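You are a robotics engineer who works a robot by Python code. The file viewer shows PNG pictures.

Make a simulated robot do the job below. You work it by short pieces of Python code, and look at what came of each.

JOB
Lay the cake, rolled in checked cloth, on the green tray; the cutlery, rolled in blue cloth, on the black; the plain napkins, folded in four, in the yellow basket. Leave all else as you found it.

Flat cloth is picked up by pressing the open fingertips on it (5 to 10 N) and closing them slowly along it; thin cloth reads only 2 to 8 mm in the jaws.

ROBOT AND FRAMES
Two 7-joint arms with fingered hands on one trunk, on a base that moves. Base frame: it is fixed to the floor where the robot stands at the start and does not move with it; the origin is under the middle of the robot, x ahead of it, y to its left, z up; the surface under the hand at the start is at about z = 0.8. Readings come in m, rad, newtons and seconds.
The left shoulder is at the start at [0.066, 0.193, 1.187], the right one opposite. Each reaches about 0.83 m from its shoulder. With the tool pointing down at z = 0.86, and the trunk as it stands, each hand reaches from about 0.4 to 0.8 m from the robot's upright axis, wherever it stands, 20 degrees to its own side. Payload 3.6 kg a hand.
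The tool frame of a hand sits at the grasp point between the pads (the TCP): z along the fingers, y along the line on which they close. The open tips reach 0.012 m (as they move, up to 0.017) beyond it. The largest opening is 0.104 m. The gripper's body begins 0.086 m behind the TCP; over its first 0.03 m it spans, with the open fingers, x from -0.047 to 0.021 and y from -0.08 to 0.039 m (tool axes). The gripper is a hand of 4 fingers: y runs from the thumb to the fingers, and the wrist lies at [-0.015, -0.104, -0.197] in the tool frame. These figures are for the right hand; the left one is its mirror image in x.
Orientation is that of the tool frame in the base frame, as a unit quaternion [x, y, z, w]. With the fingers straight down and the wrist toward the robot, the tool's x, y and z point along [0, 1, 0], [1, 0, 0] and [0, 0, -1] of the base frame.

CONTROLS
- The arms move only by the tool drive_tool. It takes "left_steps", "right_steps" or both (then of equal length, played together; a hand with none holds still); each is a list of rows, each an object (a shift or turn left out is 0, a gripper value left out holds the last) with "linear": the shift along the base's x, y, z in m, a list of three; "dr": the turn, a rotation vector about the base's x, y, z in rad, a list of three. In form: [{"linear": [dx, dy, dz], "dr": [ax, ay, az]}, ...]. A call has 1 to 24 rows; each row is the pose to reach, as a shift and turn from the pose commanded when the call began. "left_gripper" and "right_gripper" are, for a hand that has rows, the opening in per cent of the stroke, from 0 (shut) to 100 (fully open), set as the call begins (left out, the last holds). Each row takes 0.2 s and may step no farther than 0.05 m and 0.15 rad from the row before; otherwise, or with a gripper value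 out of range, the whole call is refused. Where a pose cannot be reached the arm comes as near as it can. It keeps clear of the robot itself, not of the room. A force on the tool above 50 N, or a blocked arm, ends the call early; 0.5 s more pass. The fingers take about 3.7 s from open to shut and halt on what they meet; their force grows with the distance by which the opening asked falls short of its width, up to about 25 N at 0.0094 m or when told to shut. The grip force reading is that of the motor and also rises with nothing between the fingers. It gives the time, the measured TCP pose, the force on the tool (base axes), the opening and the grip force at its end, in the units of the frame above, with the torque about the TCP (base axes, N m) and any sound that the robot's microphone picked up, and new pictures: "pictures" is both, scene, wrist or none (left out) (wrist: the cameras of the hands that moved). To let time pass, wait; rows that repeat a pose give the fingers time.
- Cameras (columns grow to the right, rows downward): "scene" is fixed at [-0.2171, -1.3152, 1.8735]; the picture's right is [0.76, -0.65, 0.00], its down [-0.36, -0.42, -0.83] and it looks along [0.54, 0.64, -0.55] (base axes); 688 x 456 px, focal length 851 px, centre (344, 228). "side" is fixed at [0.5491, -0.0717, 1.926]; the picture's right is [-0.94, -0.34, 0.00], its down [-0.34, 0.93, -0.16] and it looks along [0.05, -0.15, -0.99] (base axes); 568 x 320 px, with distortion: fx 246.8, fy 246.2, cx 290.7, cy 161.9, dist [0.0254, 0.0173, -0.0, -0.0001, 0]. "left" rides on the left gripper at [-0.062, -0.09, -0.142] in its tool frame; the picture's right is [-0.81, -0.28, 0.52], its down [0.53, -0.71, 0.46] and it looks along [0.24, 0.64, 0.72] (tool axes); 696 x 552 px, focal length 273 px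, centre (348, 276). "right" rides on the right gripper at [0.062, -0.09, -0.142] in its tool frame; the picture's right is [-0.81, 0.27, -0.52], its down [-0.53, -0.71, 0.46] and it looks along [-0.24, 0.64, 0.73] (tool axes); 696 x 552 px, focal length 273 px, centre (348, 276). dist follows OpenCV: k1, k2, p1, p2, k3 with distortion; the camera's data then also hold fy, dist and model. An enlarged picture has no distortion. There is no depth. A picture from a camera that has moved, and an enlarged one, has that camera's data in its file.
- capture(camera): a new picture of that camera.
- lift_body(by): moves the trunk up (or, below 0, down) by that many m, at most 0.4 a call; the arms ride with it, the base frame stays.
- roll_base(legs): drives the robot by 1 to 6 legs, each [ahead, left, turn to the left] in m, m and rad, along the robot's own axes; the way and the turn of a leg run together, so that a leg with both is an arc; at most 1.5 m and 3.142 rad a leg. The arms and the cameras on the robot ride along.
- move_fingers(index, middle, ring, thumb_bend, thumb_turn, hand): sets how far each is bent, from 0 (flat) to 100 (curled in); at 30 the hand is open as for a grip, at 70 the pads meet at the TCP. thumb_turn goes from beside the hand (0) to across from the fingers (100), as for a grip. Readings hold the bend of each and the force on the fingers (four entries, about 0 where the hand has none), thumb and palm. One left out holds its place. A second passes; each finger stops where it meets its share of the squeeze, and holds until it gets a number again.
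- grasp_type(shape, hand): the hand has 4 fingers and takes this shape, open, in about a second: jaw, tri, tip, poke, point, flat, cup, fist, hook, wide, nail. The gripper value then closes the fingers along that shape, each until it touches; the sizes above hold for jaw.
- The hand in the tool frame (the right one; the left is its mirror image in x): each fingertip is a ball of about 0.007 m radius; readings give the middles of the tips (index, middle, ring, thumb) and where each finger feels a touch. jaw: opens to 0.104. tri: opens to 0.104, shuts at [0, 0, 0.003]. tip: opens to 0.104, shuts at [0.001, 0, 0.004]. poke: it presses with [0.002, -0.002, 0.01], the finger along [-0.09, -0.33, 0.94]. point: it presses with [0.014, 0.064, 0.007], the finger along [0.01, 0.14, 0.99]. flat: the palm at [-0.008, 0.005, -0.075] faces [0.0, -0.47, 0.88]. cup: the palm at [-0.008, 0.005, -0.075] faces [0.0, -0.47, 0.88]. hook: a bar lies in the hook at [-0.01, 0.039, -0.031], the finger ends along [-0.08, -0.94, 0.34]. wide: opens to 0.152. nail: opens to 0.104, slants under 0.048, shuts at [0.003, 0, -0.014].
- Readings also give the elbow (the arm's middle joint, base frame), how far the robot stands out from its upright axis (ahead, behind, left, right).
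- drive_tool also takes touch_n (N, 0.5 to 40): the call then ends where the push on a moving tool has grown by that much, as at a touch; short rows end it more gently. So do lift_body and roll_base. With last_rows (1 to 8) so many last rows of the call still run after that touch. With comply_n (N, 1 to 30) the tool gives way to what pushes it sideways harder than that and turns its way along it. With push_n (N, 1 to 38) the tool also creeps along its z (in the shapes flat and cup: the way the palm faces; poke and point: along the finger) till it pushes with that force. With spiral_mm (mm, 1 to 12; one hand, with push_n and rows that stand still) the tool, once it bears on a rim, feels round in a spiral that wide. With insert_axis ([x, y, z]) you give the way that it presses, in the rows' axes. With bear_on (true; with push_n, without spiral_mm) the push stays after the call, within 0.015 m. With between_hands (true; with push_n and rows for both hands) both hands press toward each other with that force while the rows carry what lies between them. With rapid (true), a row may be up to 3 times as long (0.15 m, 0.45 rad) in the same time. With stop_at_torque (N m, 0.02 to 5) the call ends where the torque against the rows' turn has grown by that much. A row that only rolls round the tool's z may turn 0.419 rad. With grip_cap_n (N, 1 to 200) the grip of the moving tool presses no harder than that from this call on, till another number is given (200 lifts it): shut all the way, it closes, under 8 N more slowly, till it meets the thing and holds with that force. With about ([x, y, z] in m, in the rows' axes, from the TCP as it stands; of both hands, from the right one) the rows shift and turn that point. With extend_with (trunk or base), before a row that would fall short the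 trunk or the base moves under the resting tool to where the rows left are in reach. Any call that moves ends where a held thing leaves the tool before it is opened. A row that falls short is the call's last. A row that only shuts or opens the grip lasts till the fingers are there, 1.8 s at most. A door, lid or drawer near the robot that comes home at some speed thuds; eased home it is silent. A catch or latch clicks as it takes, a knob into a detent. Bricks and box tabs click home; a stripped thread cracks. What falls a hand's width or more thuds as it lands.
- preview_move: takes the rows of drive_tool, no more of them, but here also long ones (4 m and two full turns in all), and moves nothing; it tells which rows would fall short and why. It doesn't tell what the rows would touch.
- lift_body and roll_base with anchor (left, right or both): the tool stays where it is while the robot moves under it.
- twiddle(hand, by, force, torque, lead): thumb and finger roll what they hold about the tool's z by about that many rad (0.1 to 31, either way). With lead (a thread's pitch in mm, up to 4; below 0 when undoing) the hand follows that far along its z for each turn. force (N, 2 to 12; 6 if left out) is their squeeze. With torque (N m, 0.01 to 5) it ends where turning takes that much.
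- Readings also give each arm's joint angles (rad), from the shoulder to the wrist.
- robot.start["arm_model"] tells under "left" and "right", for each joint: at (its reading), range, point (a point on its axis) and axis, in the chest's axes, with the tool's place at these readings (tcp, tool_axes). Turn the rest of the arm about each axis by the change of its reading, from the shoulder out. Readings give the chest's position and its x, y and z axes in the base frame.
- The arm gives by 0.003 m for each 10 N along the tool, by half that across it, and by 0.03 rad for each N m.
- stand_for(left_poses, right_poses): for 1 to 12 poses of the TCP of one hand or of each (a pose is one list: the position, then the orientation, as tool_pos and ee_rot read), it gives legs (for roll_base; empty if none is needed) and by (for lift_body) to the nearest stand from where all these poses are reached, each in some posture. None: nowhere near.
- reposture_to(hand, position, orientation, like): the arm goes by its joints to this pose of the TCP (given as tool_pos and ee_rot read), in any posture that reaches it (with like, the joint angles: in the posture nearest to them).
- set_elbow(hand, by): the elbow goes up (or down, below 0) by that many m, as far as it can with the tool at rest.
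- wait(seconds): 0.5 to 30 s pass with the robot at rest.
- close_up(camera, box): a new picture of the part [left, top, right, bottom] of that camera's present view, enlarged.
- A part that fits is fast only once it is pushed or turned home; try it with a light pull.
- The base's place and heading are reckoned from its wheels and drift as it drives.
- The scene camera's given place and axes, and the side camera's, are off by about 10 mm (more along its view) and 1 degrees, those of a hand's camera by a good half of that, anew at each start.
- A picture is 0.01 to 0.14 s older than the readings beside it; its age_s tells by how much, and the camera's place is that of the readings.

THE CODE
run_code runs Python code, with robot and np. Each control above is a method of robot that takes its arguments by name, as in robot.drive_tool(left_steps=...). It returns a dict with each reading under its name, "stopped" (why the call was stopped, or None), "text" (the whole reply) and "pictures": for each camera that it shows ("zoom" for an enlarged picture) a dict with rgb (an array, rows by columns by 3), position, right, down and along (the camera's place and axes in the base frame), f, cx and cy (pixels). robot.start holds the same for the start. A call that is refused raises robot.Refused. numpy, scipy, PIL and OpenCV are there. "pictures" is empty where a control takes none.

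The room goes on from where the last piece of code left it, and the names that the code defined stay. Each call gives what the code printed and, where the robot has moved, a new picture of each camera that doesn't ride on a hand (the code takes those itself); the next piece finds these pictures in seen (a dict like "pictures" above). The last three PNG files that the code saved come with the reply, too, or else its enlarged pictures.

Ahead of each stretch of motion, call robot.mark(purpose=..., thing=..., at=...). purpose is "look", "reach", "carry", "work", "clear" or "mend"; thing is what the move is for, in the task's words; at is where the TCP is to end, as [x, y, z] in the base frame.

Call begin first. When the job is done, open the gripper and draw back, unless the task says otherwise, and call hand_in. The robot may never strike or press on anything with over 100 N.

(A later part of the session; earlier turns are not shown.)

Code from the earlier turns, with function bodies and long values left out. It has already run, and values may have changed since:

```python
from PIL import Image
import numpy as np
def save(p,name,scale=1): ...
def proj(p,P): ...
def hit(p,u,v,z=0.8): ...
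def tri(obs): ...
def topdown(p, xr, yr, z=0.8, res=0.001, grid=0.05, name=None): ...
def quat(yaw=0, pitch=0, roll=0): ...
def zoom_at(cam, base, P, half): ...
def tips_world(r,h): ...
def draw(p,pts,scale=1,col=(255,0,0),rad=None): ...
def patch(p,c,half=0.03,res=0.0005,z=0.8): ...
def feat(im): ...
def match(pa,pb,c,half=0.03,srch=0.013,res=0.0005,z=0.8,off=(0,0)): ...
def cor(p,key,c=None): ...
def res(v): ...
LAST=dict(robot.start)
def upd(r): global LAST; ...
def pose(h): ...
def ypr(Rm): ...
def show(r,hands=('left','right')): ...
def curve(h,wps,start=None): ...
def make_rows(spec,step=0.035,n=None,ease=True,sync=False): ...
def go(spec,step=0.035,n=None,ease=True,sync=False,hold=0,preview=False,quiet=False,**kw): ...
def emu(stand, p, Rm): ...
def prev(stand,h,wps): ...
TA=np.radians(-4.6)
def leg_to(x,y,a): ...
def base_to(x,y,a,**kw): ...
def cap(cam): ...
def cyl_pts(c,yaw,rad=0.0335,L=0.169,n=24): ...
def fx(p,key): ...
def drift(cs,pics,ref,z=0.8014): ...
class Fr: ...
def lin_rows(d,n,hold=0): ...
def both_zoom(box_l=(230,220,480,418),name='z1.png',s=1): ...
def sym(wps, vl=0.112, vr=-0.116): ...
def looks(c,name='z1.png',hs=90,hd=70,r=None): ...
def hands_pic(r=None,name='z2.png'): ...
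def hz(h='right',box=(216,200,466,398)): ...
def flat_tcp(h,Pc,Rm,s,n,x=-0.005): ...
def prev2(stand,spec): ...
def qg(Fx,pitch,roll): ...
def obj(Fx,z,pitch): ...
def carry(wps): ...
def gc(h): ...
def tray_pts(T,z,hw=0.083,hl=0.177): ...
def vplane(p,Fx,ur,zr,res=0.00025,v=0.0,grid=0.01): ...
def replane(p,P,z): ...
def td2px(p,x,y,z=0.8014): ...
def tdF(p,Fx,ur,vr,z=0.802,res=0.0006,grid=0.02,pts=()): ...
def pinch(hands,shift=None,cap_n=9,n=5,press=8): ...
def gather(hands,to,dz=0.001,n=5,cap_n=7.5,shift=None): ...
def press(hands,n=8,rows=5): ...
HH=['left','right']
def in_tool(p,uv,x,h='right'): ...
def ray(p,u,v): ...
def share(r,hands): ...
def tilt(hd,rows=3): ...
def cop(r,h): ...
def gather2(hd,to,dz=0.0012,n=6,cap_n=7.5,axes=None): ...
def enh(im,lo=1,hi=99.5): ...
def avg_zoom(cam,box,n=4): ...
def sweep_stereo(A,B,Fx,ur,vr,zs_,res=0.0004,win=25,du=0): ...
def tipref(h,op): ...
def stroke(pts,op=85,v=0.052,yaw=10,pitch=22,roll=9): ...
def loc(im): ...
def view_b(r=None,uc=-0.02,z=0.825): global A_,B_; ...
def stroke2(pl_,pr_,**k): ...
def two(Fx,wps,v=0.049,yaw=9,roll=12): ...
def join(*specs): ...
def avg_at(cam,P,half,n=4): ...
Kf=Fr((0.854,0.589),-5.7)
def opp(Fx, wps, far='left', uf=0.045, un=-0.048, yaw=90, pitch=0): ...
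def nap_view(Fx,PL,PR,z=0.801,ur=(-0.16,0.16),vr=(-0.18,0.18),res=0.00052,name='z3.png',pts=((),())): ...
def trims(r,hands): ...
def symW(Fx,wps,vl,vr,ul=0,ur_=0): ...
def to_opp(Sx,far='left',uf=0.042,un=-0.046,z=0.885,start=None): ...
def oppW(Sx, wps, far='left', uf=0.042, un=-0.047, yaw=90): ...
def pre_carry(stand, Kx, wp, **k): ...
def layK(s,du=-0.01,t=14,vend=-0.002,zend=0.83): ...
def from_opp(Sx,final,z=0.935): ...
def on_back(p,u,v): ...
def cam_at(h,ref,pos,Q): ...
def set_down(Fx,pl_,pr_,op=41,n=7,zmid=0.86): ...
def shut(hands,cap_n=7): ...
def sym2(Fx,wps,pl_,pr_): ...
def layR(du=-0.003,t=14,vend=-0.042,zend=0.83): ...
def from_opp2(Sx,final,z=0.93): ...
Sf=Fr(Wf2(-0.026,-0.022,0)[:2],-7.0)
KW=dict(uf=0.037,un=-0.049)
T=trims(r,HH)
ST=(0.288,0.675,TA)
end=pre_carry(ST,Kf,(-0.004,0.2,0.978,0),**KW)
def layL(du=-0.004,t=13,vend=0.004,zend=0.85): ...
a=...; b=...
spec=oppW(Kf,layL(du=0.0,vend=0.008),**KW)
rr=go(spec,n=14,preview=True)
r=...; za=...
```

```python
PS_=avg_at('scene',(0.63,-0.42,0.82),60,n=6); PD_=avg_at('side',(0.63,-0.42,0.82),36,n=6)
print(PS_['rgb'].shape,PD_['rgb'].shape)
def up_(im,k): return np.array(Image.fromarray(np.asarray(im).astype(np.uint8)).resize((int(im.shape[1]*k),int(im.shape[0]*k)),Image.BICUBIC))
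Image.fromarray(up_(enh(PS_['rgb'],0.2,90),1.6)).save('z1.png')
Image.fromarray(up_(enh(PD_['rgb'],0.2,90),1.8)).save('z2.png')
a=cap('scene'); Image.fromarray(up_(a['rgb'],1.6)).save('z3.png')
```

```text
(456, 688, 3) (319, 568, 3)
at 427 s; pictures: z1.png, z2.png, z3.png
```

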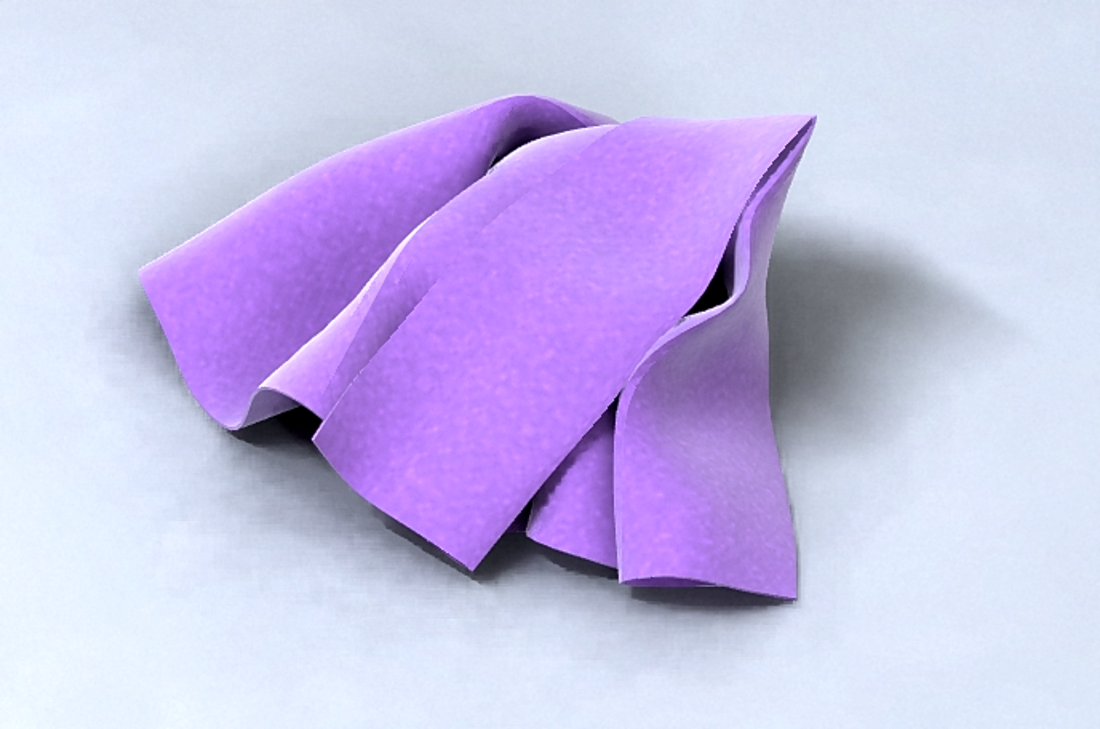

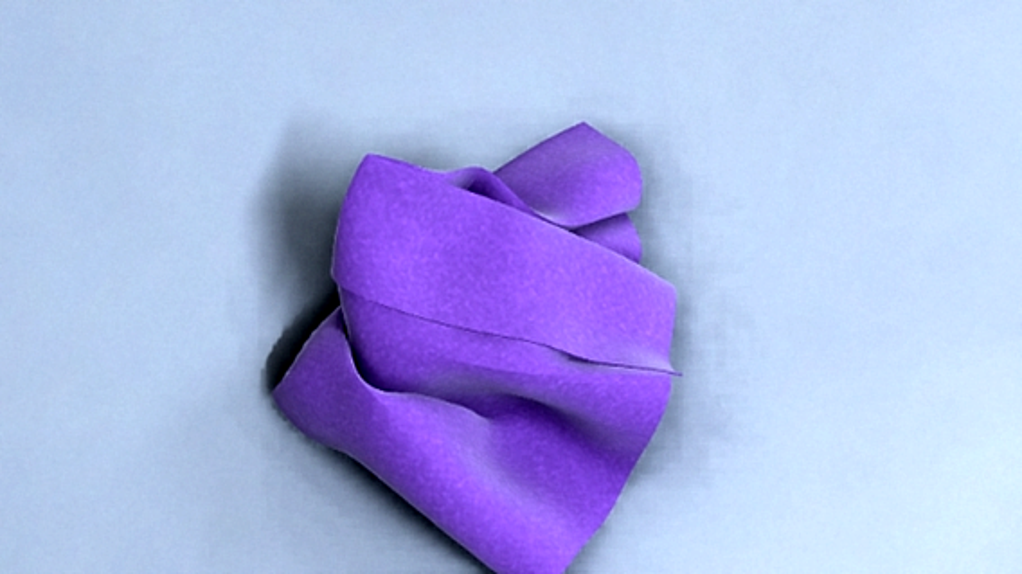

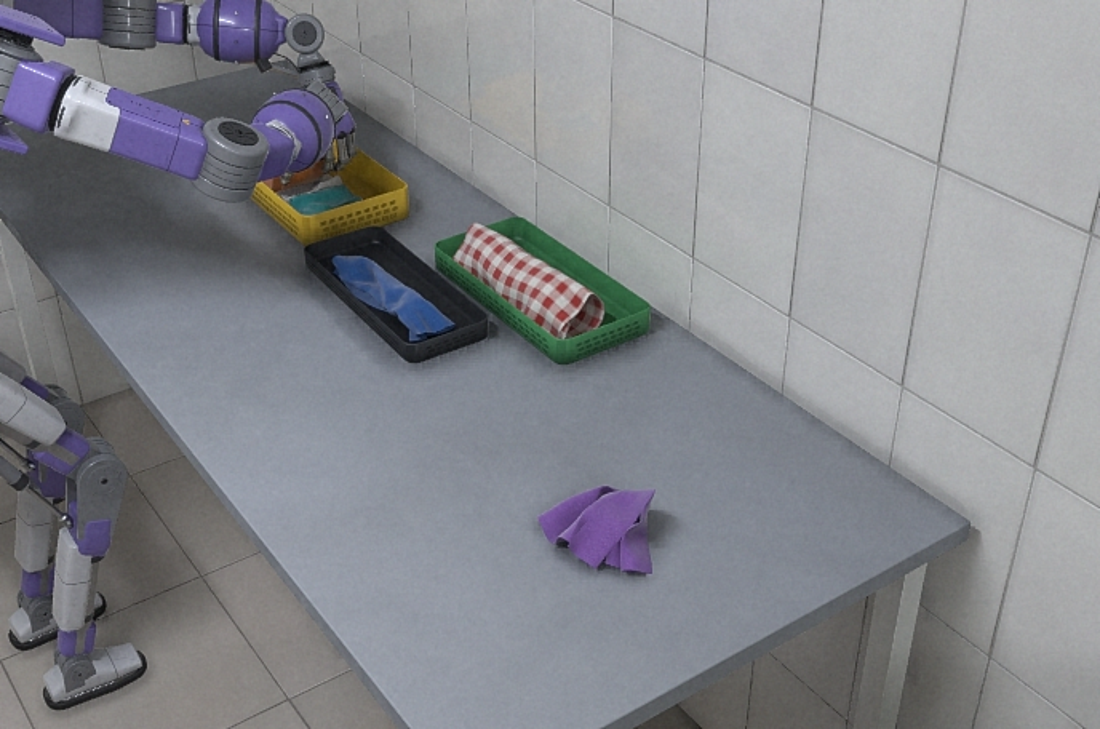

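```python
A_=avg_at('scene',(0.755,0.225,0.82),60,n=6); B_=avg_at('scene',(0.85,0.56,0.82),60,n=6)
Image.fromarray(up_(enh(A_['rgb'],0.2,99),1.6)).save('z1.png')
Image.fromarray(up_(enh(B_['rgb'],0.2,99),1.6)).save('z2.png')
PL,PR=hands_pic(None,'z3.png')
```

```text
at 427 s; pictures: z1.png, z2.png, z3.png
```

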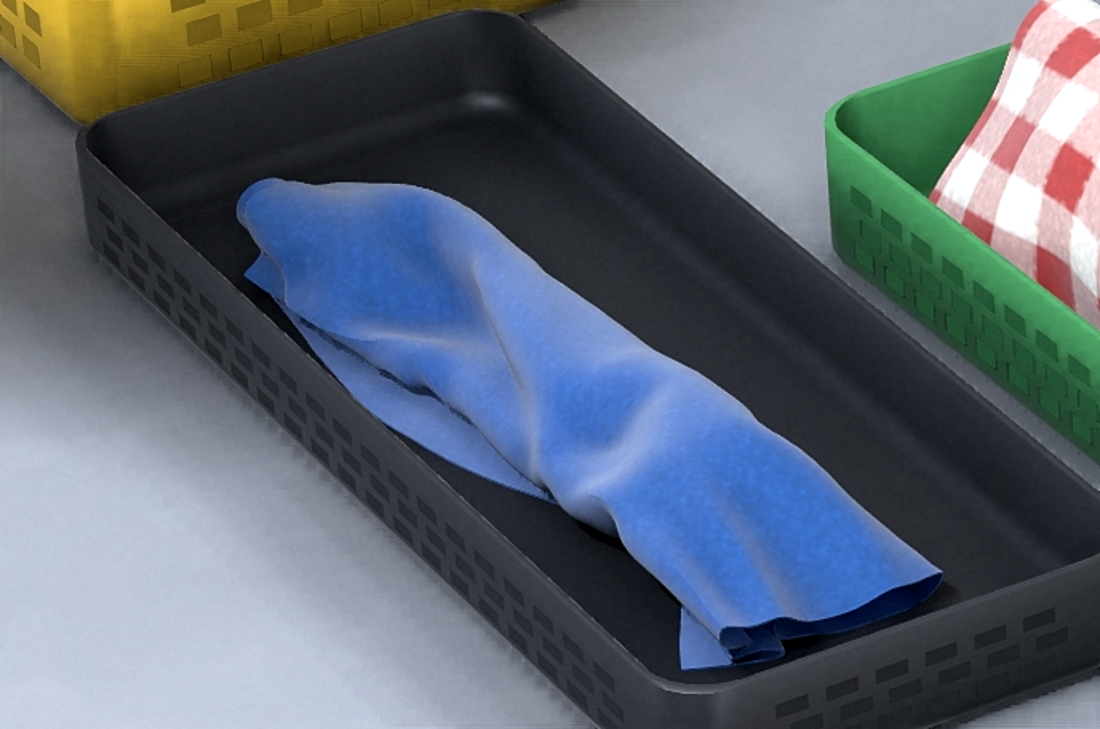

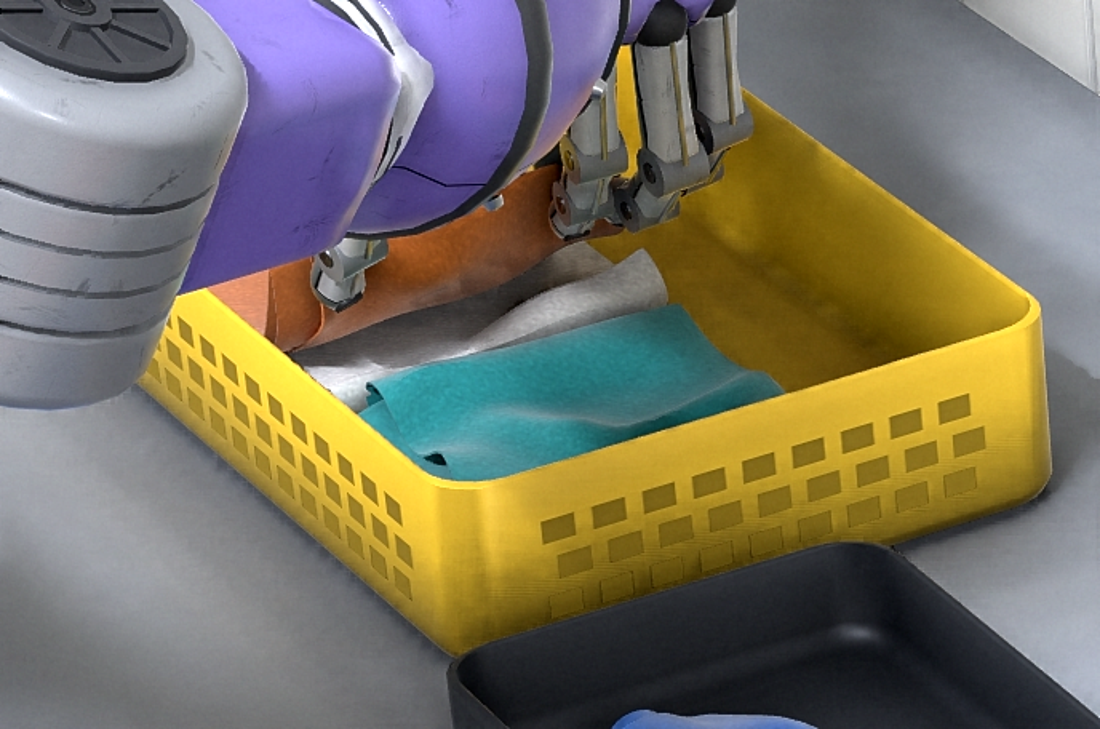

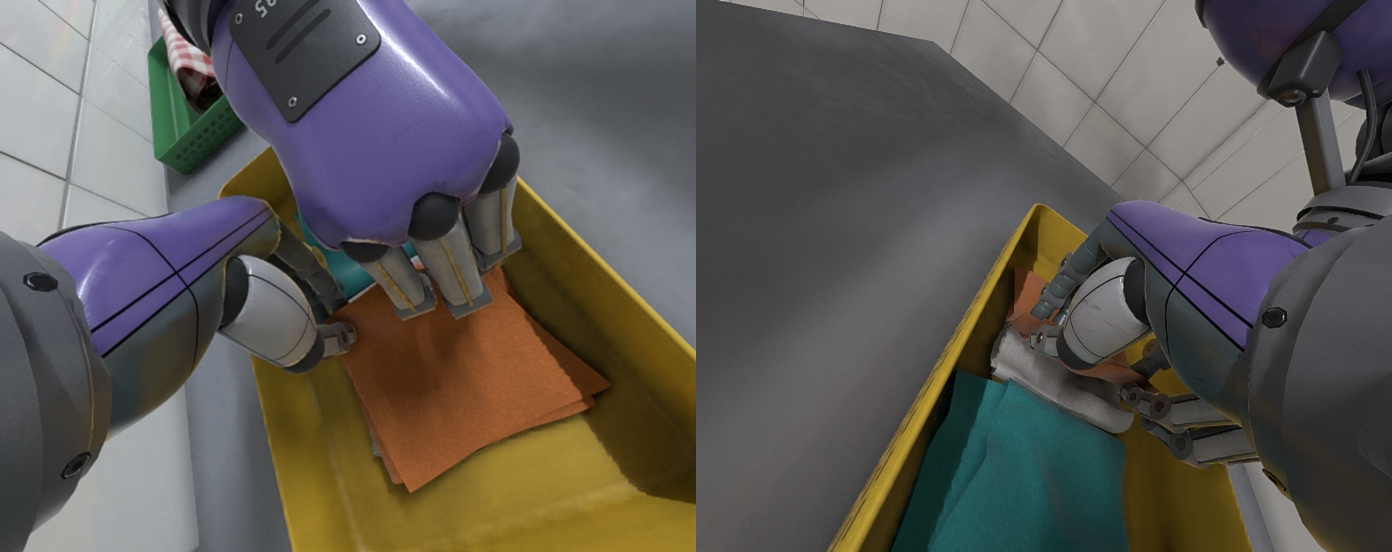

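```python
ST=(-0.04,-0.27,TA)
Bf=Fr(ST[:2],np.degrees(TA))
fin={'left':emu(ST,Bf(0.52,0.13,0.97),Bf.q(0,0,0)),'right':emu(ST,Bf(0.57,-0.135,0.97),Bf.q(0,0,0))}
print(fin['left'][0],fin['right'][0])
robot.mark(purpose='clear',thing='orange napkin',at=[float(x) for x in fin['right'][0]])
r=go(oppW(Kf,[(0,0.004,0.846,12),(0,0.001,0.852,8)],**KW),n=4,ease=False,left_gripper=41,right_gripper=41)
r=go(from_opp2(Kf,fin),n=16,sync=True,pictures='wrist')
PL,PR=hands_pic(r,'z1.png')
B_=avg_at('scene',(0.85,0.6,0.82),60,n=4); Image.fromarray(up_(enh(B_['rgb'],0.2,99),1.6)).save('z2.png')
```

```text
[0.81751356 0.76369981 0.97      ] [0.84590809 0.4955231  0.97      ]
t 428.6 stopped: None base [0.2887, 0.6762, -0.081]
  left pos [0.8908, 0.586, 0.8527] ypr [-95.9   8.2  -0.1] F [-0.1, -0.1, -0.7] open 0.0423 grip 0.1 [0.0, 0.1, 0.0, 0.1, 0.0, 0.1] elbow [0.662, 0.794, 1.11]
  right pos [0.8052, 0.5946, 0.8522] ypr [84.  -8.2  0.1] F [0.2, 0.5, -0.1] open 0.042 grip 0.1 [0.1, 0.0, 0.1, 0.0, 0.0, 0.1] elbow [0.566, 0.306, 1.069]
  > left joints allow a turn about the tool's z of: [0.0, -1.396]
  > right joints allow a turn about the tool's z of: [2.094, -1.396]
  > stops so far: 1
t 432.2 stopped: None base [0.2887, 0.6762, -0.081]
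  left pos [0.8175, 0.7643, 0.9694] ypr [-4.5  0.   0. ] F [-0.3, 0.0, -0.9] open 0.0423 grip 0.1 [0.0, 0.1, 0.0, 0.0, 0.1, 0.0] elbow [0.61, 1.056, 1.138]
  right pos [0.846, 0.4956, 0.9698] ypr [-4.6  0.3 -0. ] F [0.0, 0.2, 0.3] open 0.042 grip 0.2 [0.0, 0.0, 0.1, 0.0, 0.0, 0.0] elbow [0.56, 0.264, 1.145]
  > left joints allow a turn about the tool's z of: [3.665, -2.269]
  > right joints allow a turn about the tool's z of: [2.443, -2.443]
  > stops so far: 1
at 432 s; pictures: scene, side, z1.png, z2.png
```

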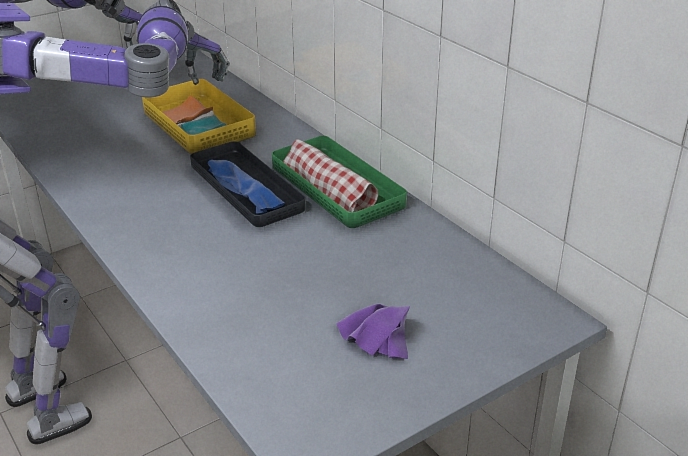

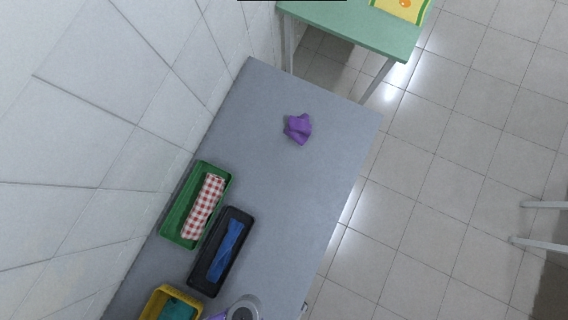

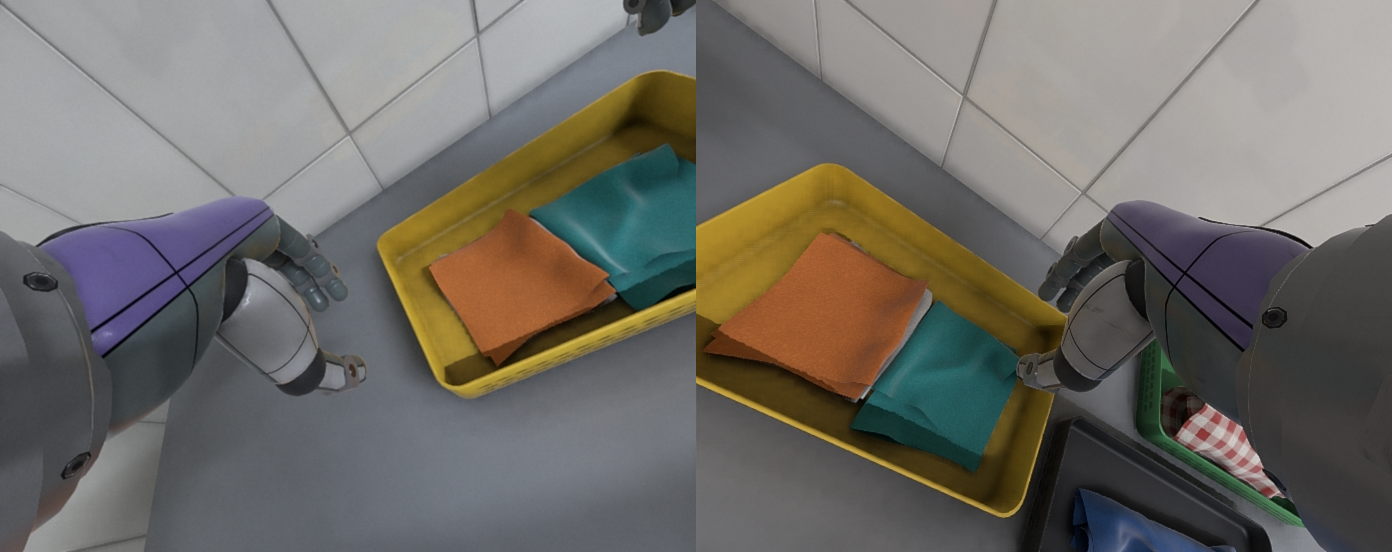

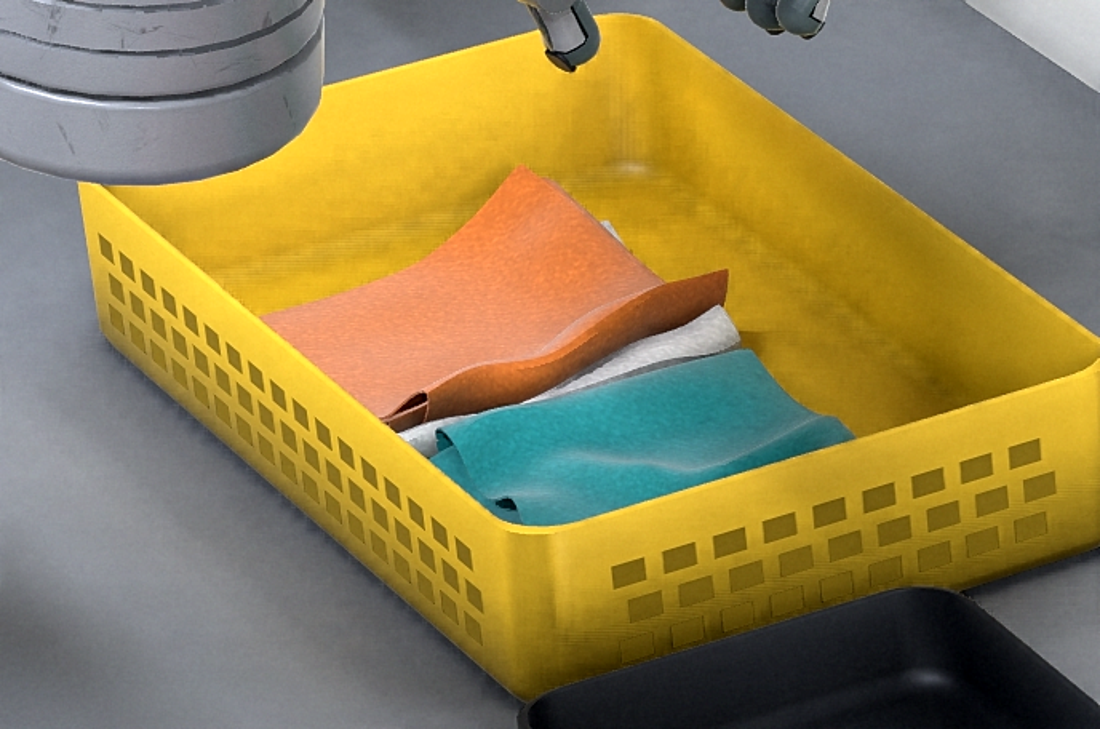

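```python
Dn=fx(seen['side'],'side')
print('other table corner',hit(Dn,405,62,0.75),'its leg foot',hit(Dn,361,105,0),'legs at right',hit(Dn,512,241,0),hit(Dn,522,203,0),'our corner',hit(Dn,382,115,0.8))
print(LAST['stands out'])
robot.mark(purpose='reach',thing='purple napkin',at=[float(x) for x in Bf(0.57,-0.135,0.97)])
r=base_to(*ST)
PL,PR=hands_pic(None,'z1.png')
```

```text
other table corner [ 0.24391236 -0.94717553  0.75      ] its leg foot [ 2.74926963e-01 -1.01861637e+00 -2.22044605e-16] legs at right [-1.06507517e+00 -3.78296288e-01 -2.22044605e-16] [-1.07836119 -0.67540463  0.        ] our corner [ 0.28304696 -0.612459    0.8       ]
[0.64, 0.26, 0.47, 0.46]
t 441.1 stopped: None base [-0.0606, -0.2653, -0.12]
  left pos [0.4715, -0.1966, 0.9696] ypr [-6.3  0.2 -0. ] F [-0.3, -0.2, -0.8] open 0.0423 grip 0.1 [0.0, 0.0, 0.0, 0.1, 0.0, 0.0] elbow [0.273, 0.101, 1.1379]
  right pos [0.4914, -0.4656, 0.9699] ypr [-6.3  0.3 -0. ] F [0.2, 0.1, 0.4] open 0.042 grip 0.1 [0.0, 0.0, 0.1, 0.0, 0.0, 0.0] elbow [0.198, -0.688, 1.145]
  > stops so far: 1
  chest [-0.0143, -0.2724, 1.1984] stands out [0.64, 0.26, 0.47, 0.46]
at 441 s; pictures: scene, side, z1.png
```

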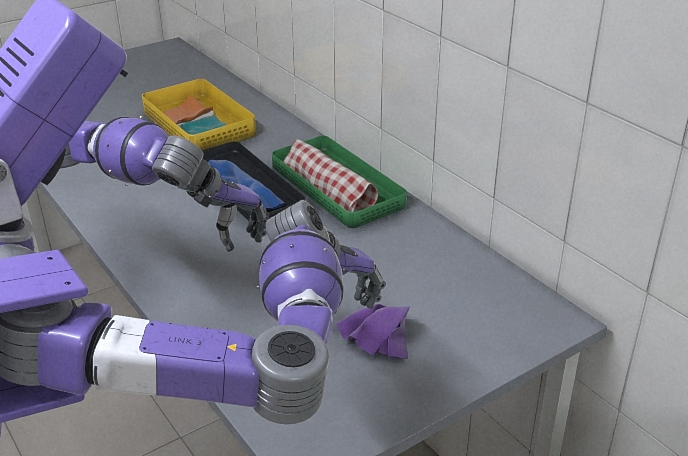

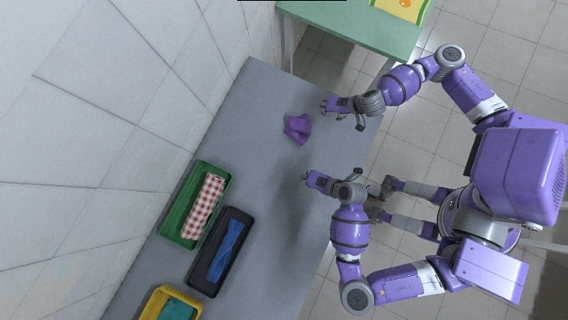

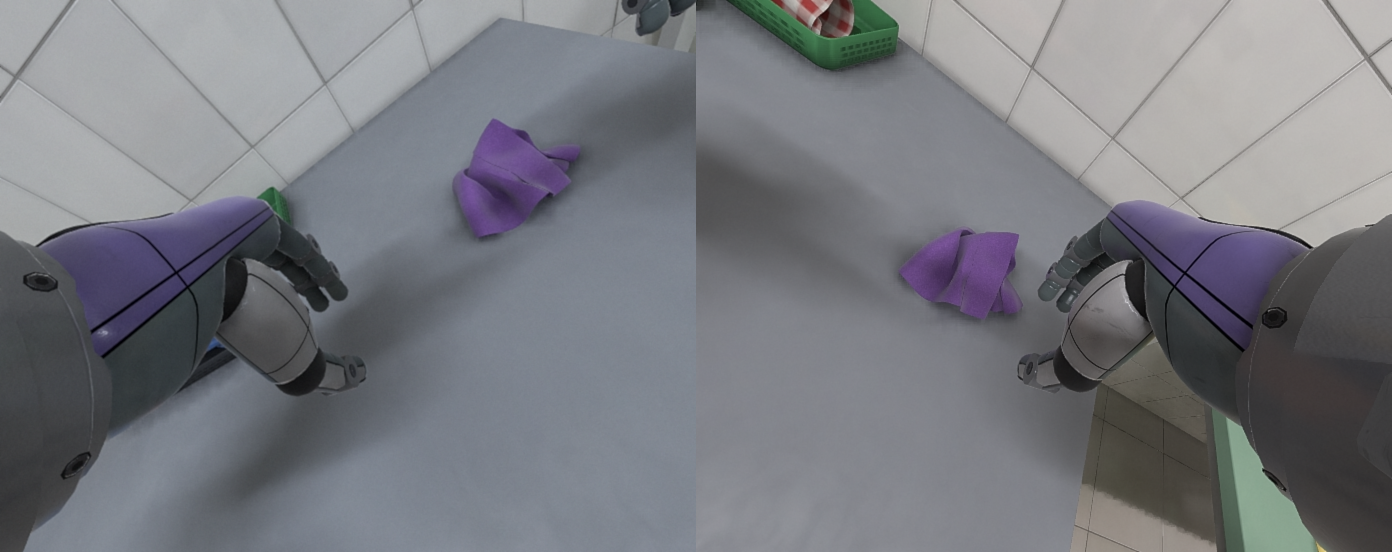

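```python
def hz_(h,box,n=5):
    ps=[robot.close_up(camera=h,box=[float(b) for b in box])['pictures']['zoom'] for _ in range(n)]
    p=dict(ps[0]); p['rgb']=np.mean([np.asarray(q['rgb'],float) for q in ps],0).round(); return cor(p,h)
ZL=hz_('left',(430,110,600,245)); ZR=hz_('right',(190,215,340,334))
def enh2(im,lo=0.3,hi=99.7,g=0.8):
    a=np.asarray(im,float); m=(a[...,2]-a[...,1])>25
    if m.sum()<100: m[:]=True
    h=np.percentile(a[m].max(1),hi); return (np.clip(a/h,0,1)**g*255).astype(np.uint8)
def gray2(im):
    a=np.asarray(im,np.float32); g=a.sum(2); m=(a[...,2]-a[...,1])>25
    lo,hi=np.percentile(g[m],[0.5,99.8]); return np.clip((g-lo*0.8)/(hi-lo*0.8)*255,0,255).astype(np.uint8)
print(ZL['rgb'].shape)
Image.fromarray(up_(gray2(ZL['rgb']),1.6)).save('z1.png'); Image.fromarray(up_(gray2(ZR['rgb']),1.6)).save('z2.png')
Image.fromarray(up_(gray2(PD_['rgb']),1.8)).save('z3.png')
```

```text
(552, 696, 3)
at 441 s; pictures: z1.png, z2.png, z3.png
```

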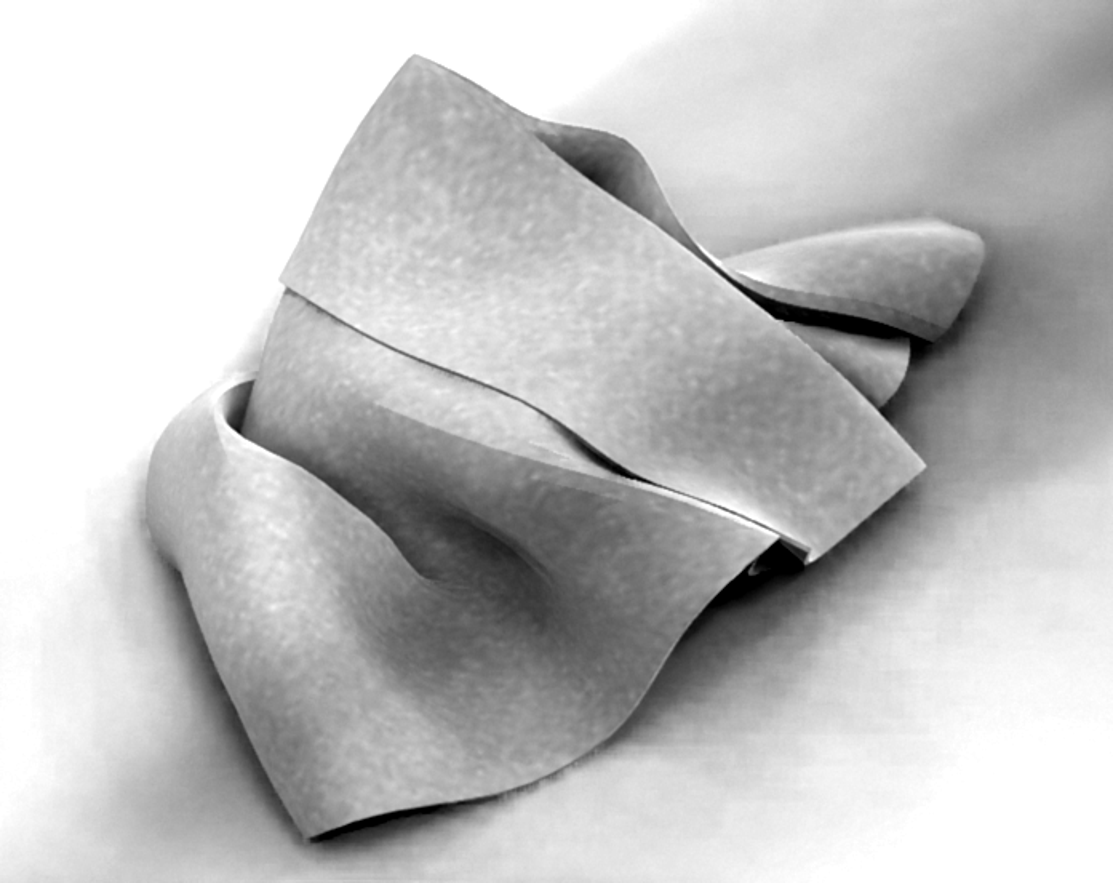

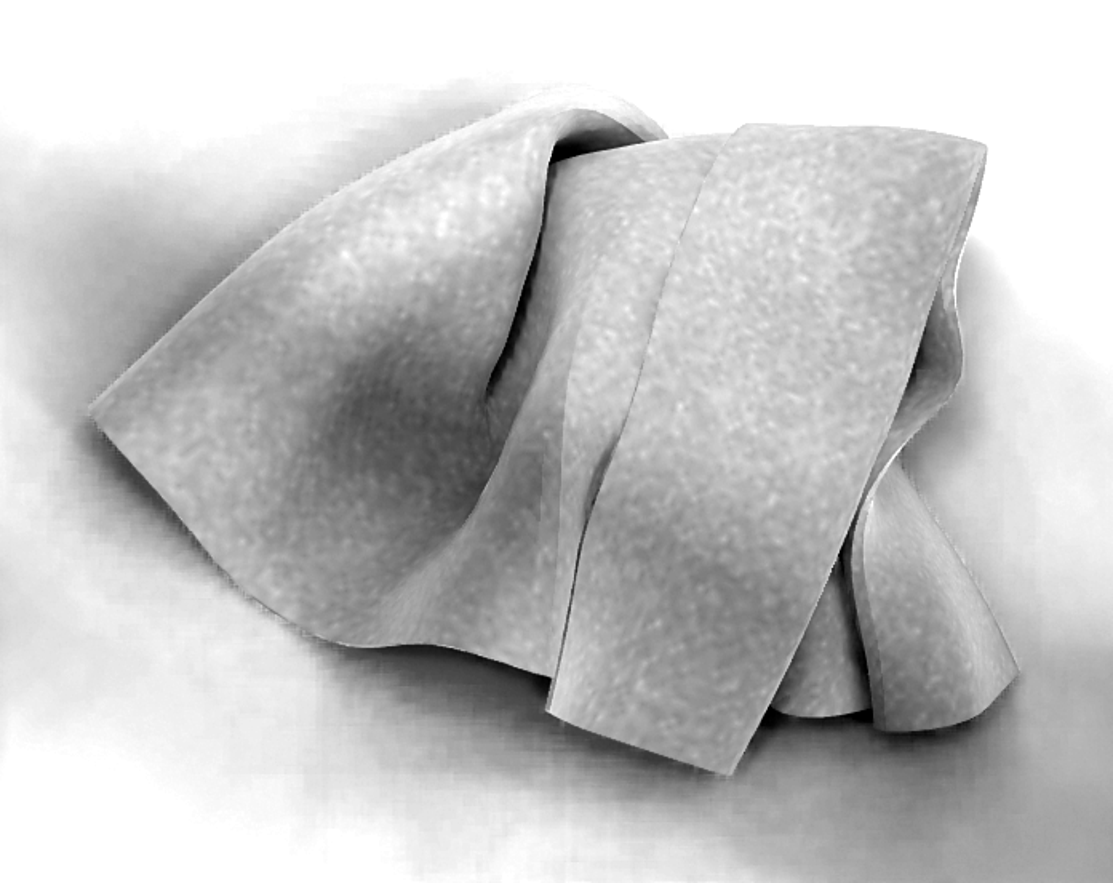

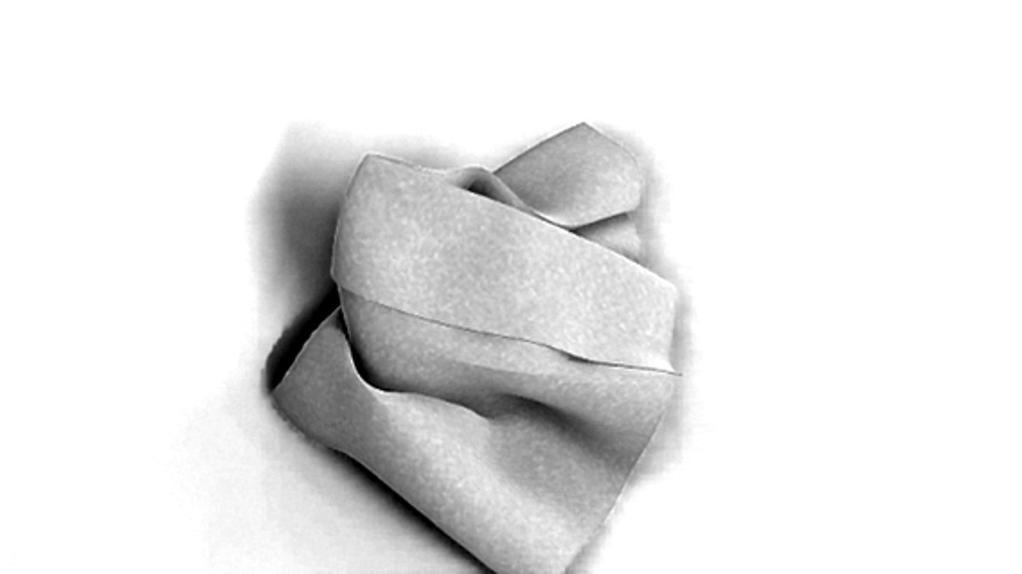

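```python
Za=hz_('right',(225,245,341,337),n=10); Zb=hz_('left',(480,130,596,222),n=10)
def crop(im,box,k): 
    im=np.asarray(im); return up_(im[box[1]:box[3],box[0]:box[2]],k)
ga=gray2(Za['rgb']); gb=gray2(Zb['rgb'])
Image.fromarray(np.hstack([crop(ga,(160,250,440,490),2.6),crop(ga,(330,20,610,260),2.6)])).save('z1.png')
Image.fromarray(np.hstack([crop(gb,(330,230,610,470),2.6),crop(gb,(360,40,640,280),2.6)])).save('z2.png')
Zs=avg_at('scene',(0.62,-0.43,0.82),57,n=10)
Image.fromarray(up_(gray2(Zs['rgb']),2)).save('z3.png')
```

```text
at 441 s; pictures: z1.png, z2.png, z3.png
```

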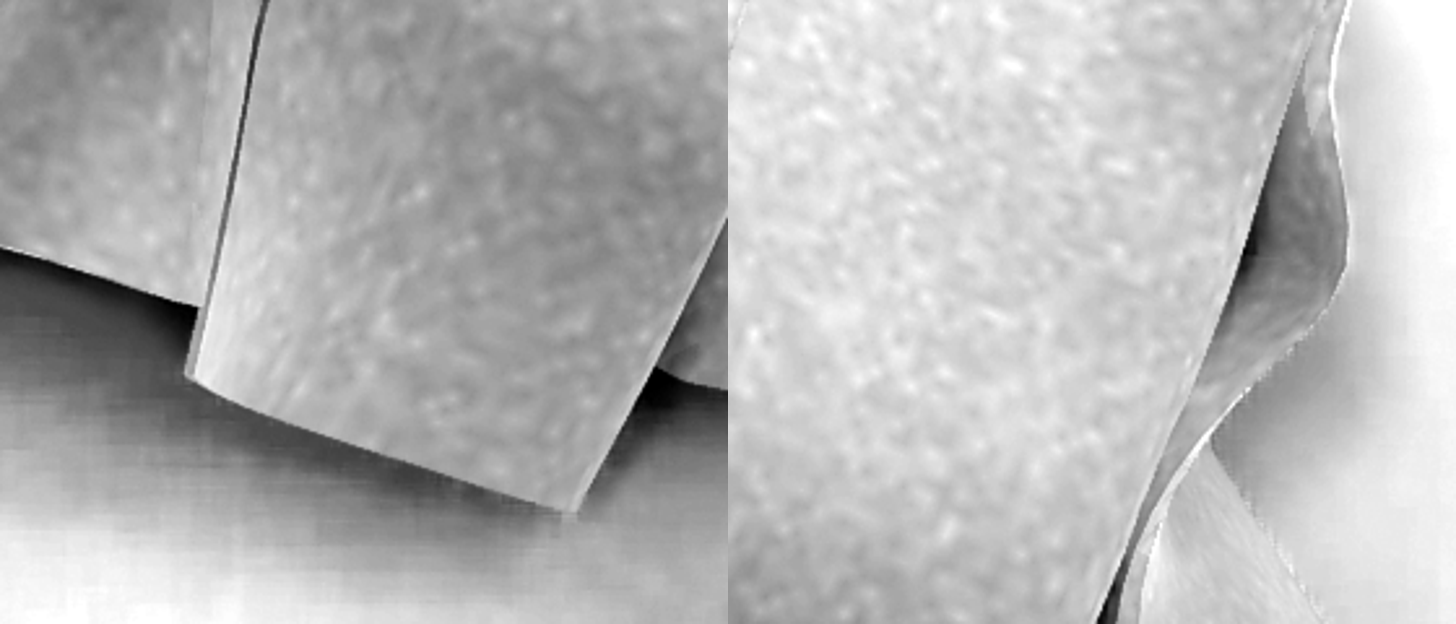

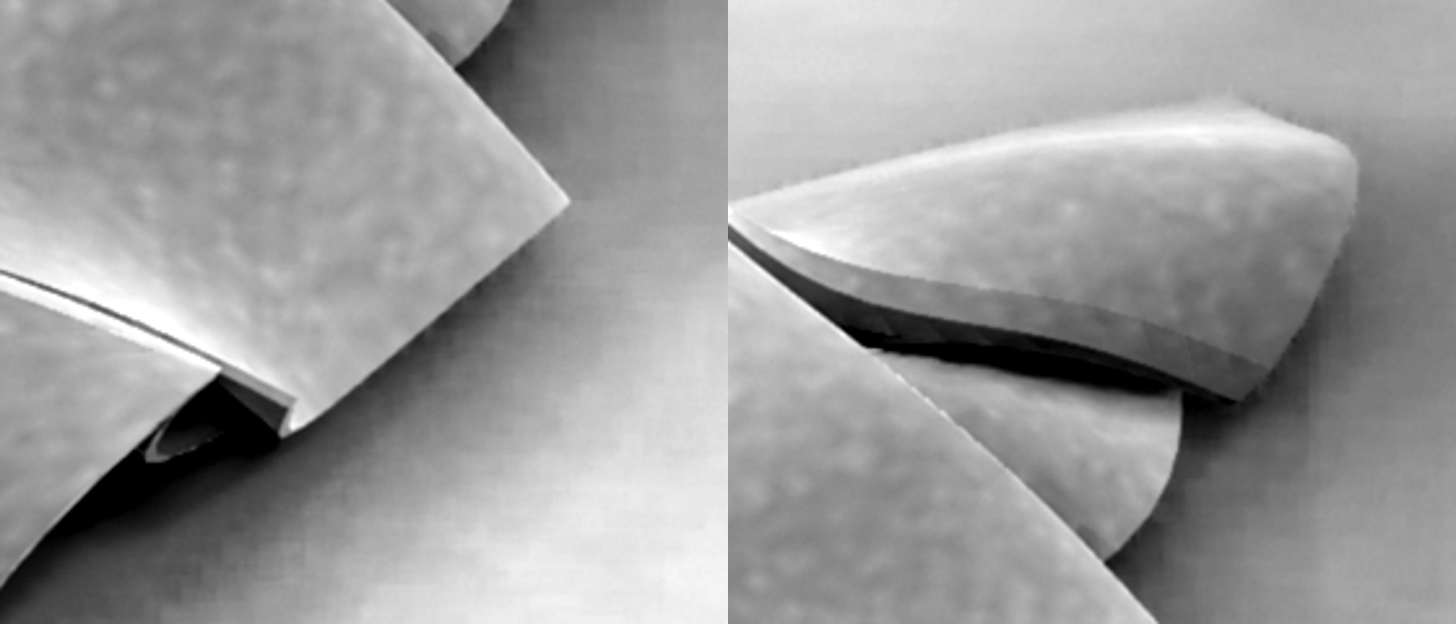

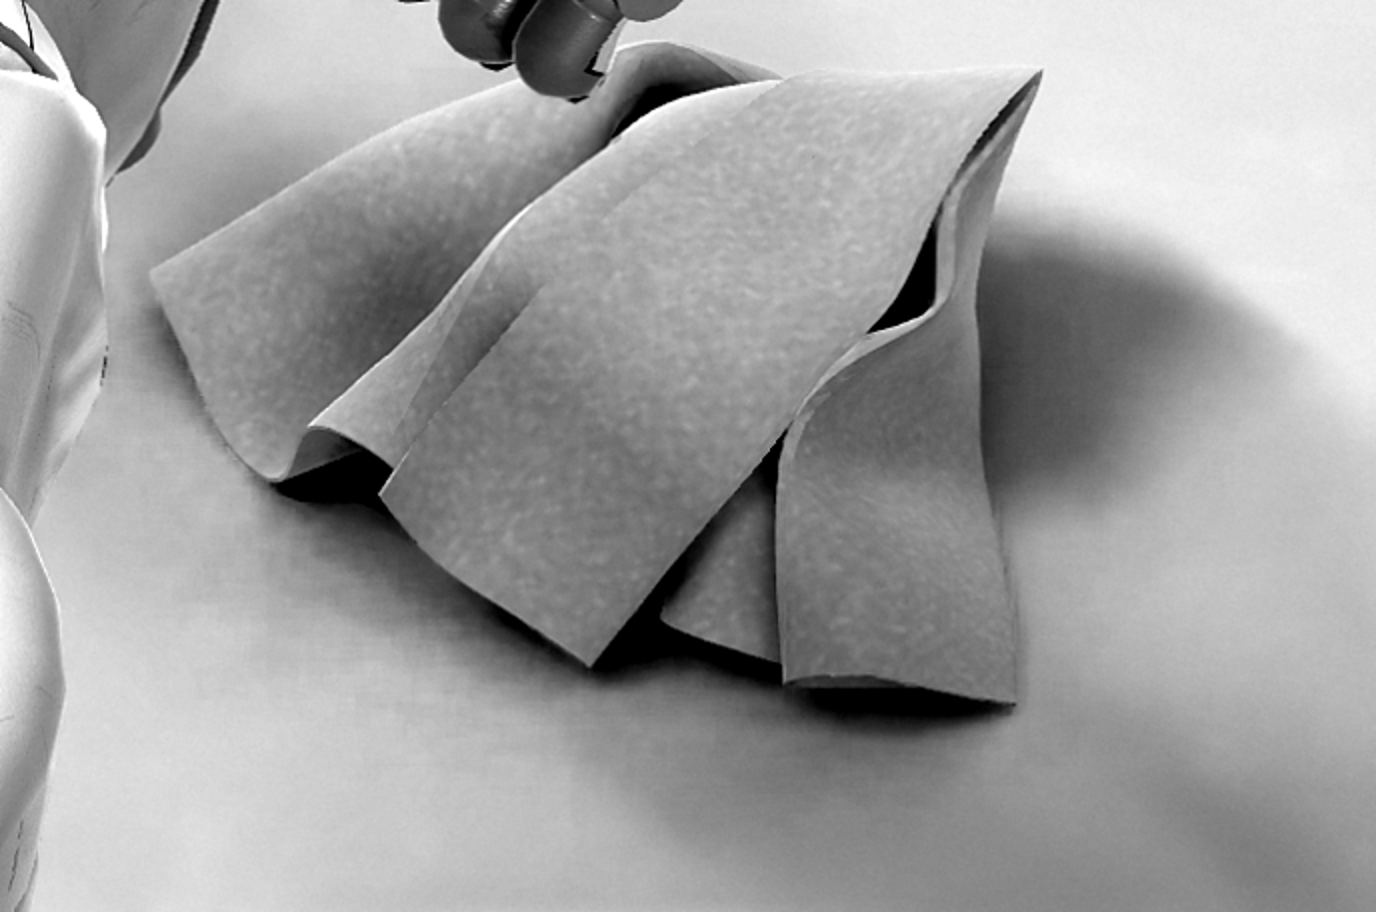

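```python
ptsL={'tipL':(305,840),'flapL':(810,560),'flapR':(925,465),'peak':(415,55),'farL':(280,280),'lobeR':(937,340),'dimple':(430,580)}
ptsR={'tipL':(88,412),'flapL':(548,712),'flapR':(732,775),'peak':(987,147),'farL':(745,125),'lobeR':(875,730),'dimple':(487,400)}
ptsS={'tipL':(149,273),'flapL':(381,493),'flapR':(592,667),'peak':(1042,70),'lobeR':(783,685)}
KP={}
for k in ptsL:
    X,e=tri([(ZL,ptsL[k][0]/1.6,ptsL[k][1]/1.6),(ZR,ptsR[k][0]/1.6,ptsR[k][1]/1.6)]); KP[k]=X
    s=''
    if k in ptsS: s=hit(Zs,ptsS[k][0]/2,ptsS[k][1]/2,X[2]).round(4)
    print(k,X.round(4),np.round(e,4),s)
for uv in [(180,570),(148,500),(450,800),(610,740),(700,610)]:
    print(uv,hit(ZL,uv[0]/1.6,uv[1]/1.6,0.805).round(4),hit(ZL,uv[0]/1.6,uv[1]/1.6,0.82).round(4))
a=topdown(ZL,(0.53,0.75),(-0.53,-0.29),z=0.805,res=0.0004,grid=0.02); b=topdown(ZR,(0.53,0.75),(-0.53,-0.29),z=0.805,res=0.0004,grid=0.02)
Image.fromarray(np.hstack([enh(a,0.2,99),enh(b,0.2,99)])).save('z1.png')
Zc=hz_('left',(425,160,541,252),n=10); Image.fromarray(up_(gray2(Zc['rgb']),1.8)).save('z2.png')
```

```text
tipL [ 0.5715 -0.3444  0.8065] [0.0003 0.0003] [ 0.5898 -0.3374  0.8065]
flapL [ 0.5473 -0.4246  0.8242] [0.0005 0.0005] [ 0.57   -0.4174  0.8242]
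flapR [ 0.5589 -0.4583  0.8074] [0.0002 0.0002] [ 0.5809 -0.4543  0.8074]
peak [ 0.6618 -0.4498  0.8631] [0.0003 0.0003] [ 0.6845 -0.443   0.8631]
farL [ 0.656  -0.412   0.8442] [0.0001 0.0001] 
lobeR [ 0.5781 -0.4795  0.8073] [0.0001 0.0001] [ 0.6004 -0.4763  0.8073]
dimple [ 0.6021 -0.3958  0.8094] [0.0009 0.0009] 
(180, 570) [ 0.6463 -0.371   0.805 ] [ 0.633  -0.3652  0.82  ]
(148, 500) [ 0.6685 -0.379   0.805 ] [ 0.6541 -0.3728  0.82  ]
(450, 800) [ 0.5615 -0.3667  0.805 ] [ 0.5523 -0.3611  0.82  ]
(610, 740) [ 0.5523 -0.3916  0.805 ] [ 0.5436 -0.3847  0.82  ]
(700, 610) [ 0.5631 -0.4191  0.805 ] [ 0.5538 -0.4109  0.82  ]
at 441 s; pictures: z1.png, z2.png
```

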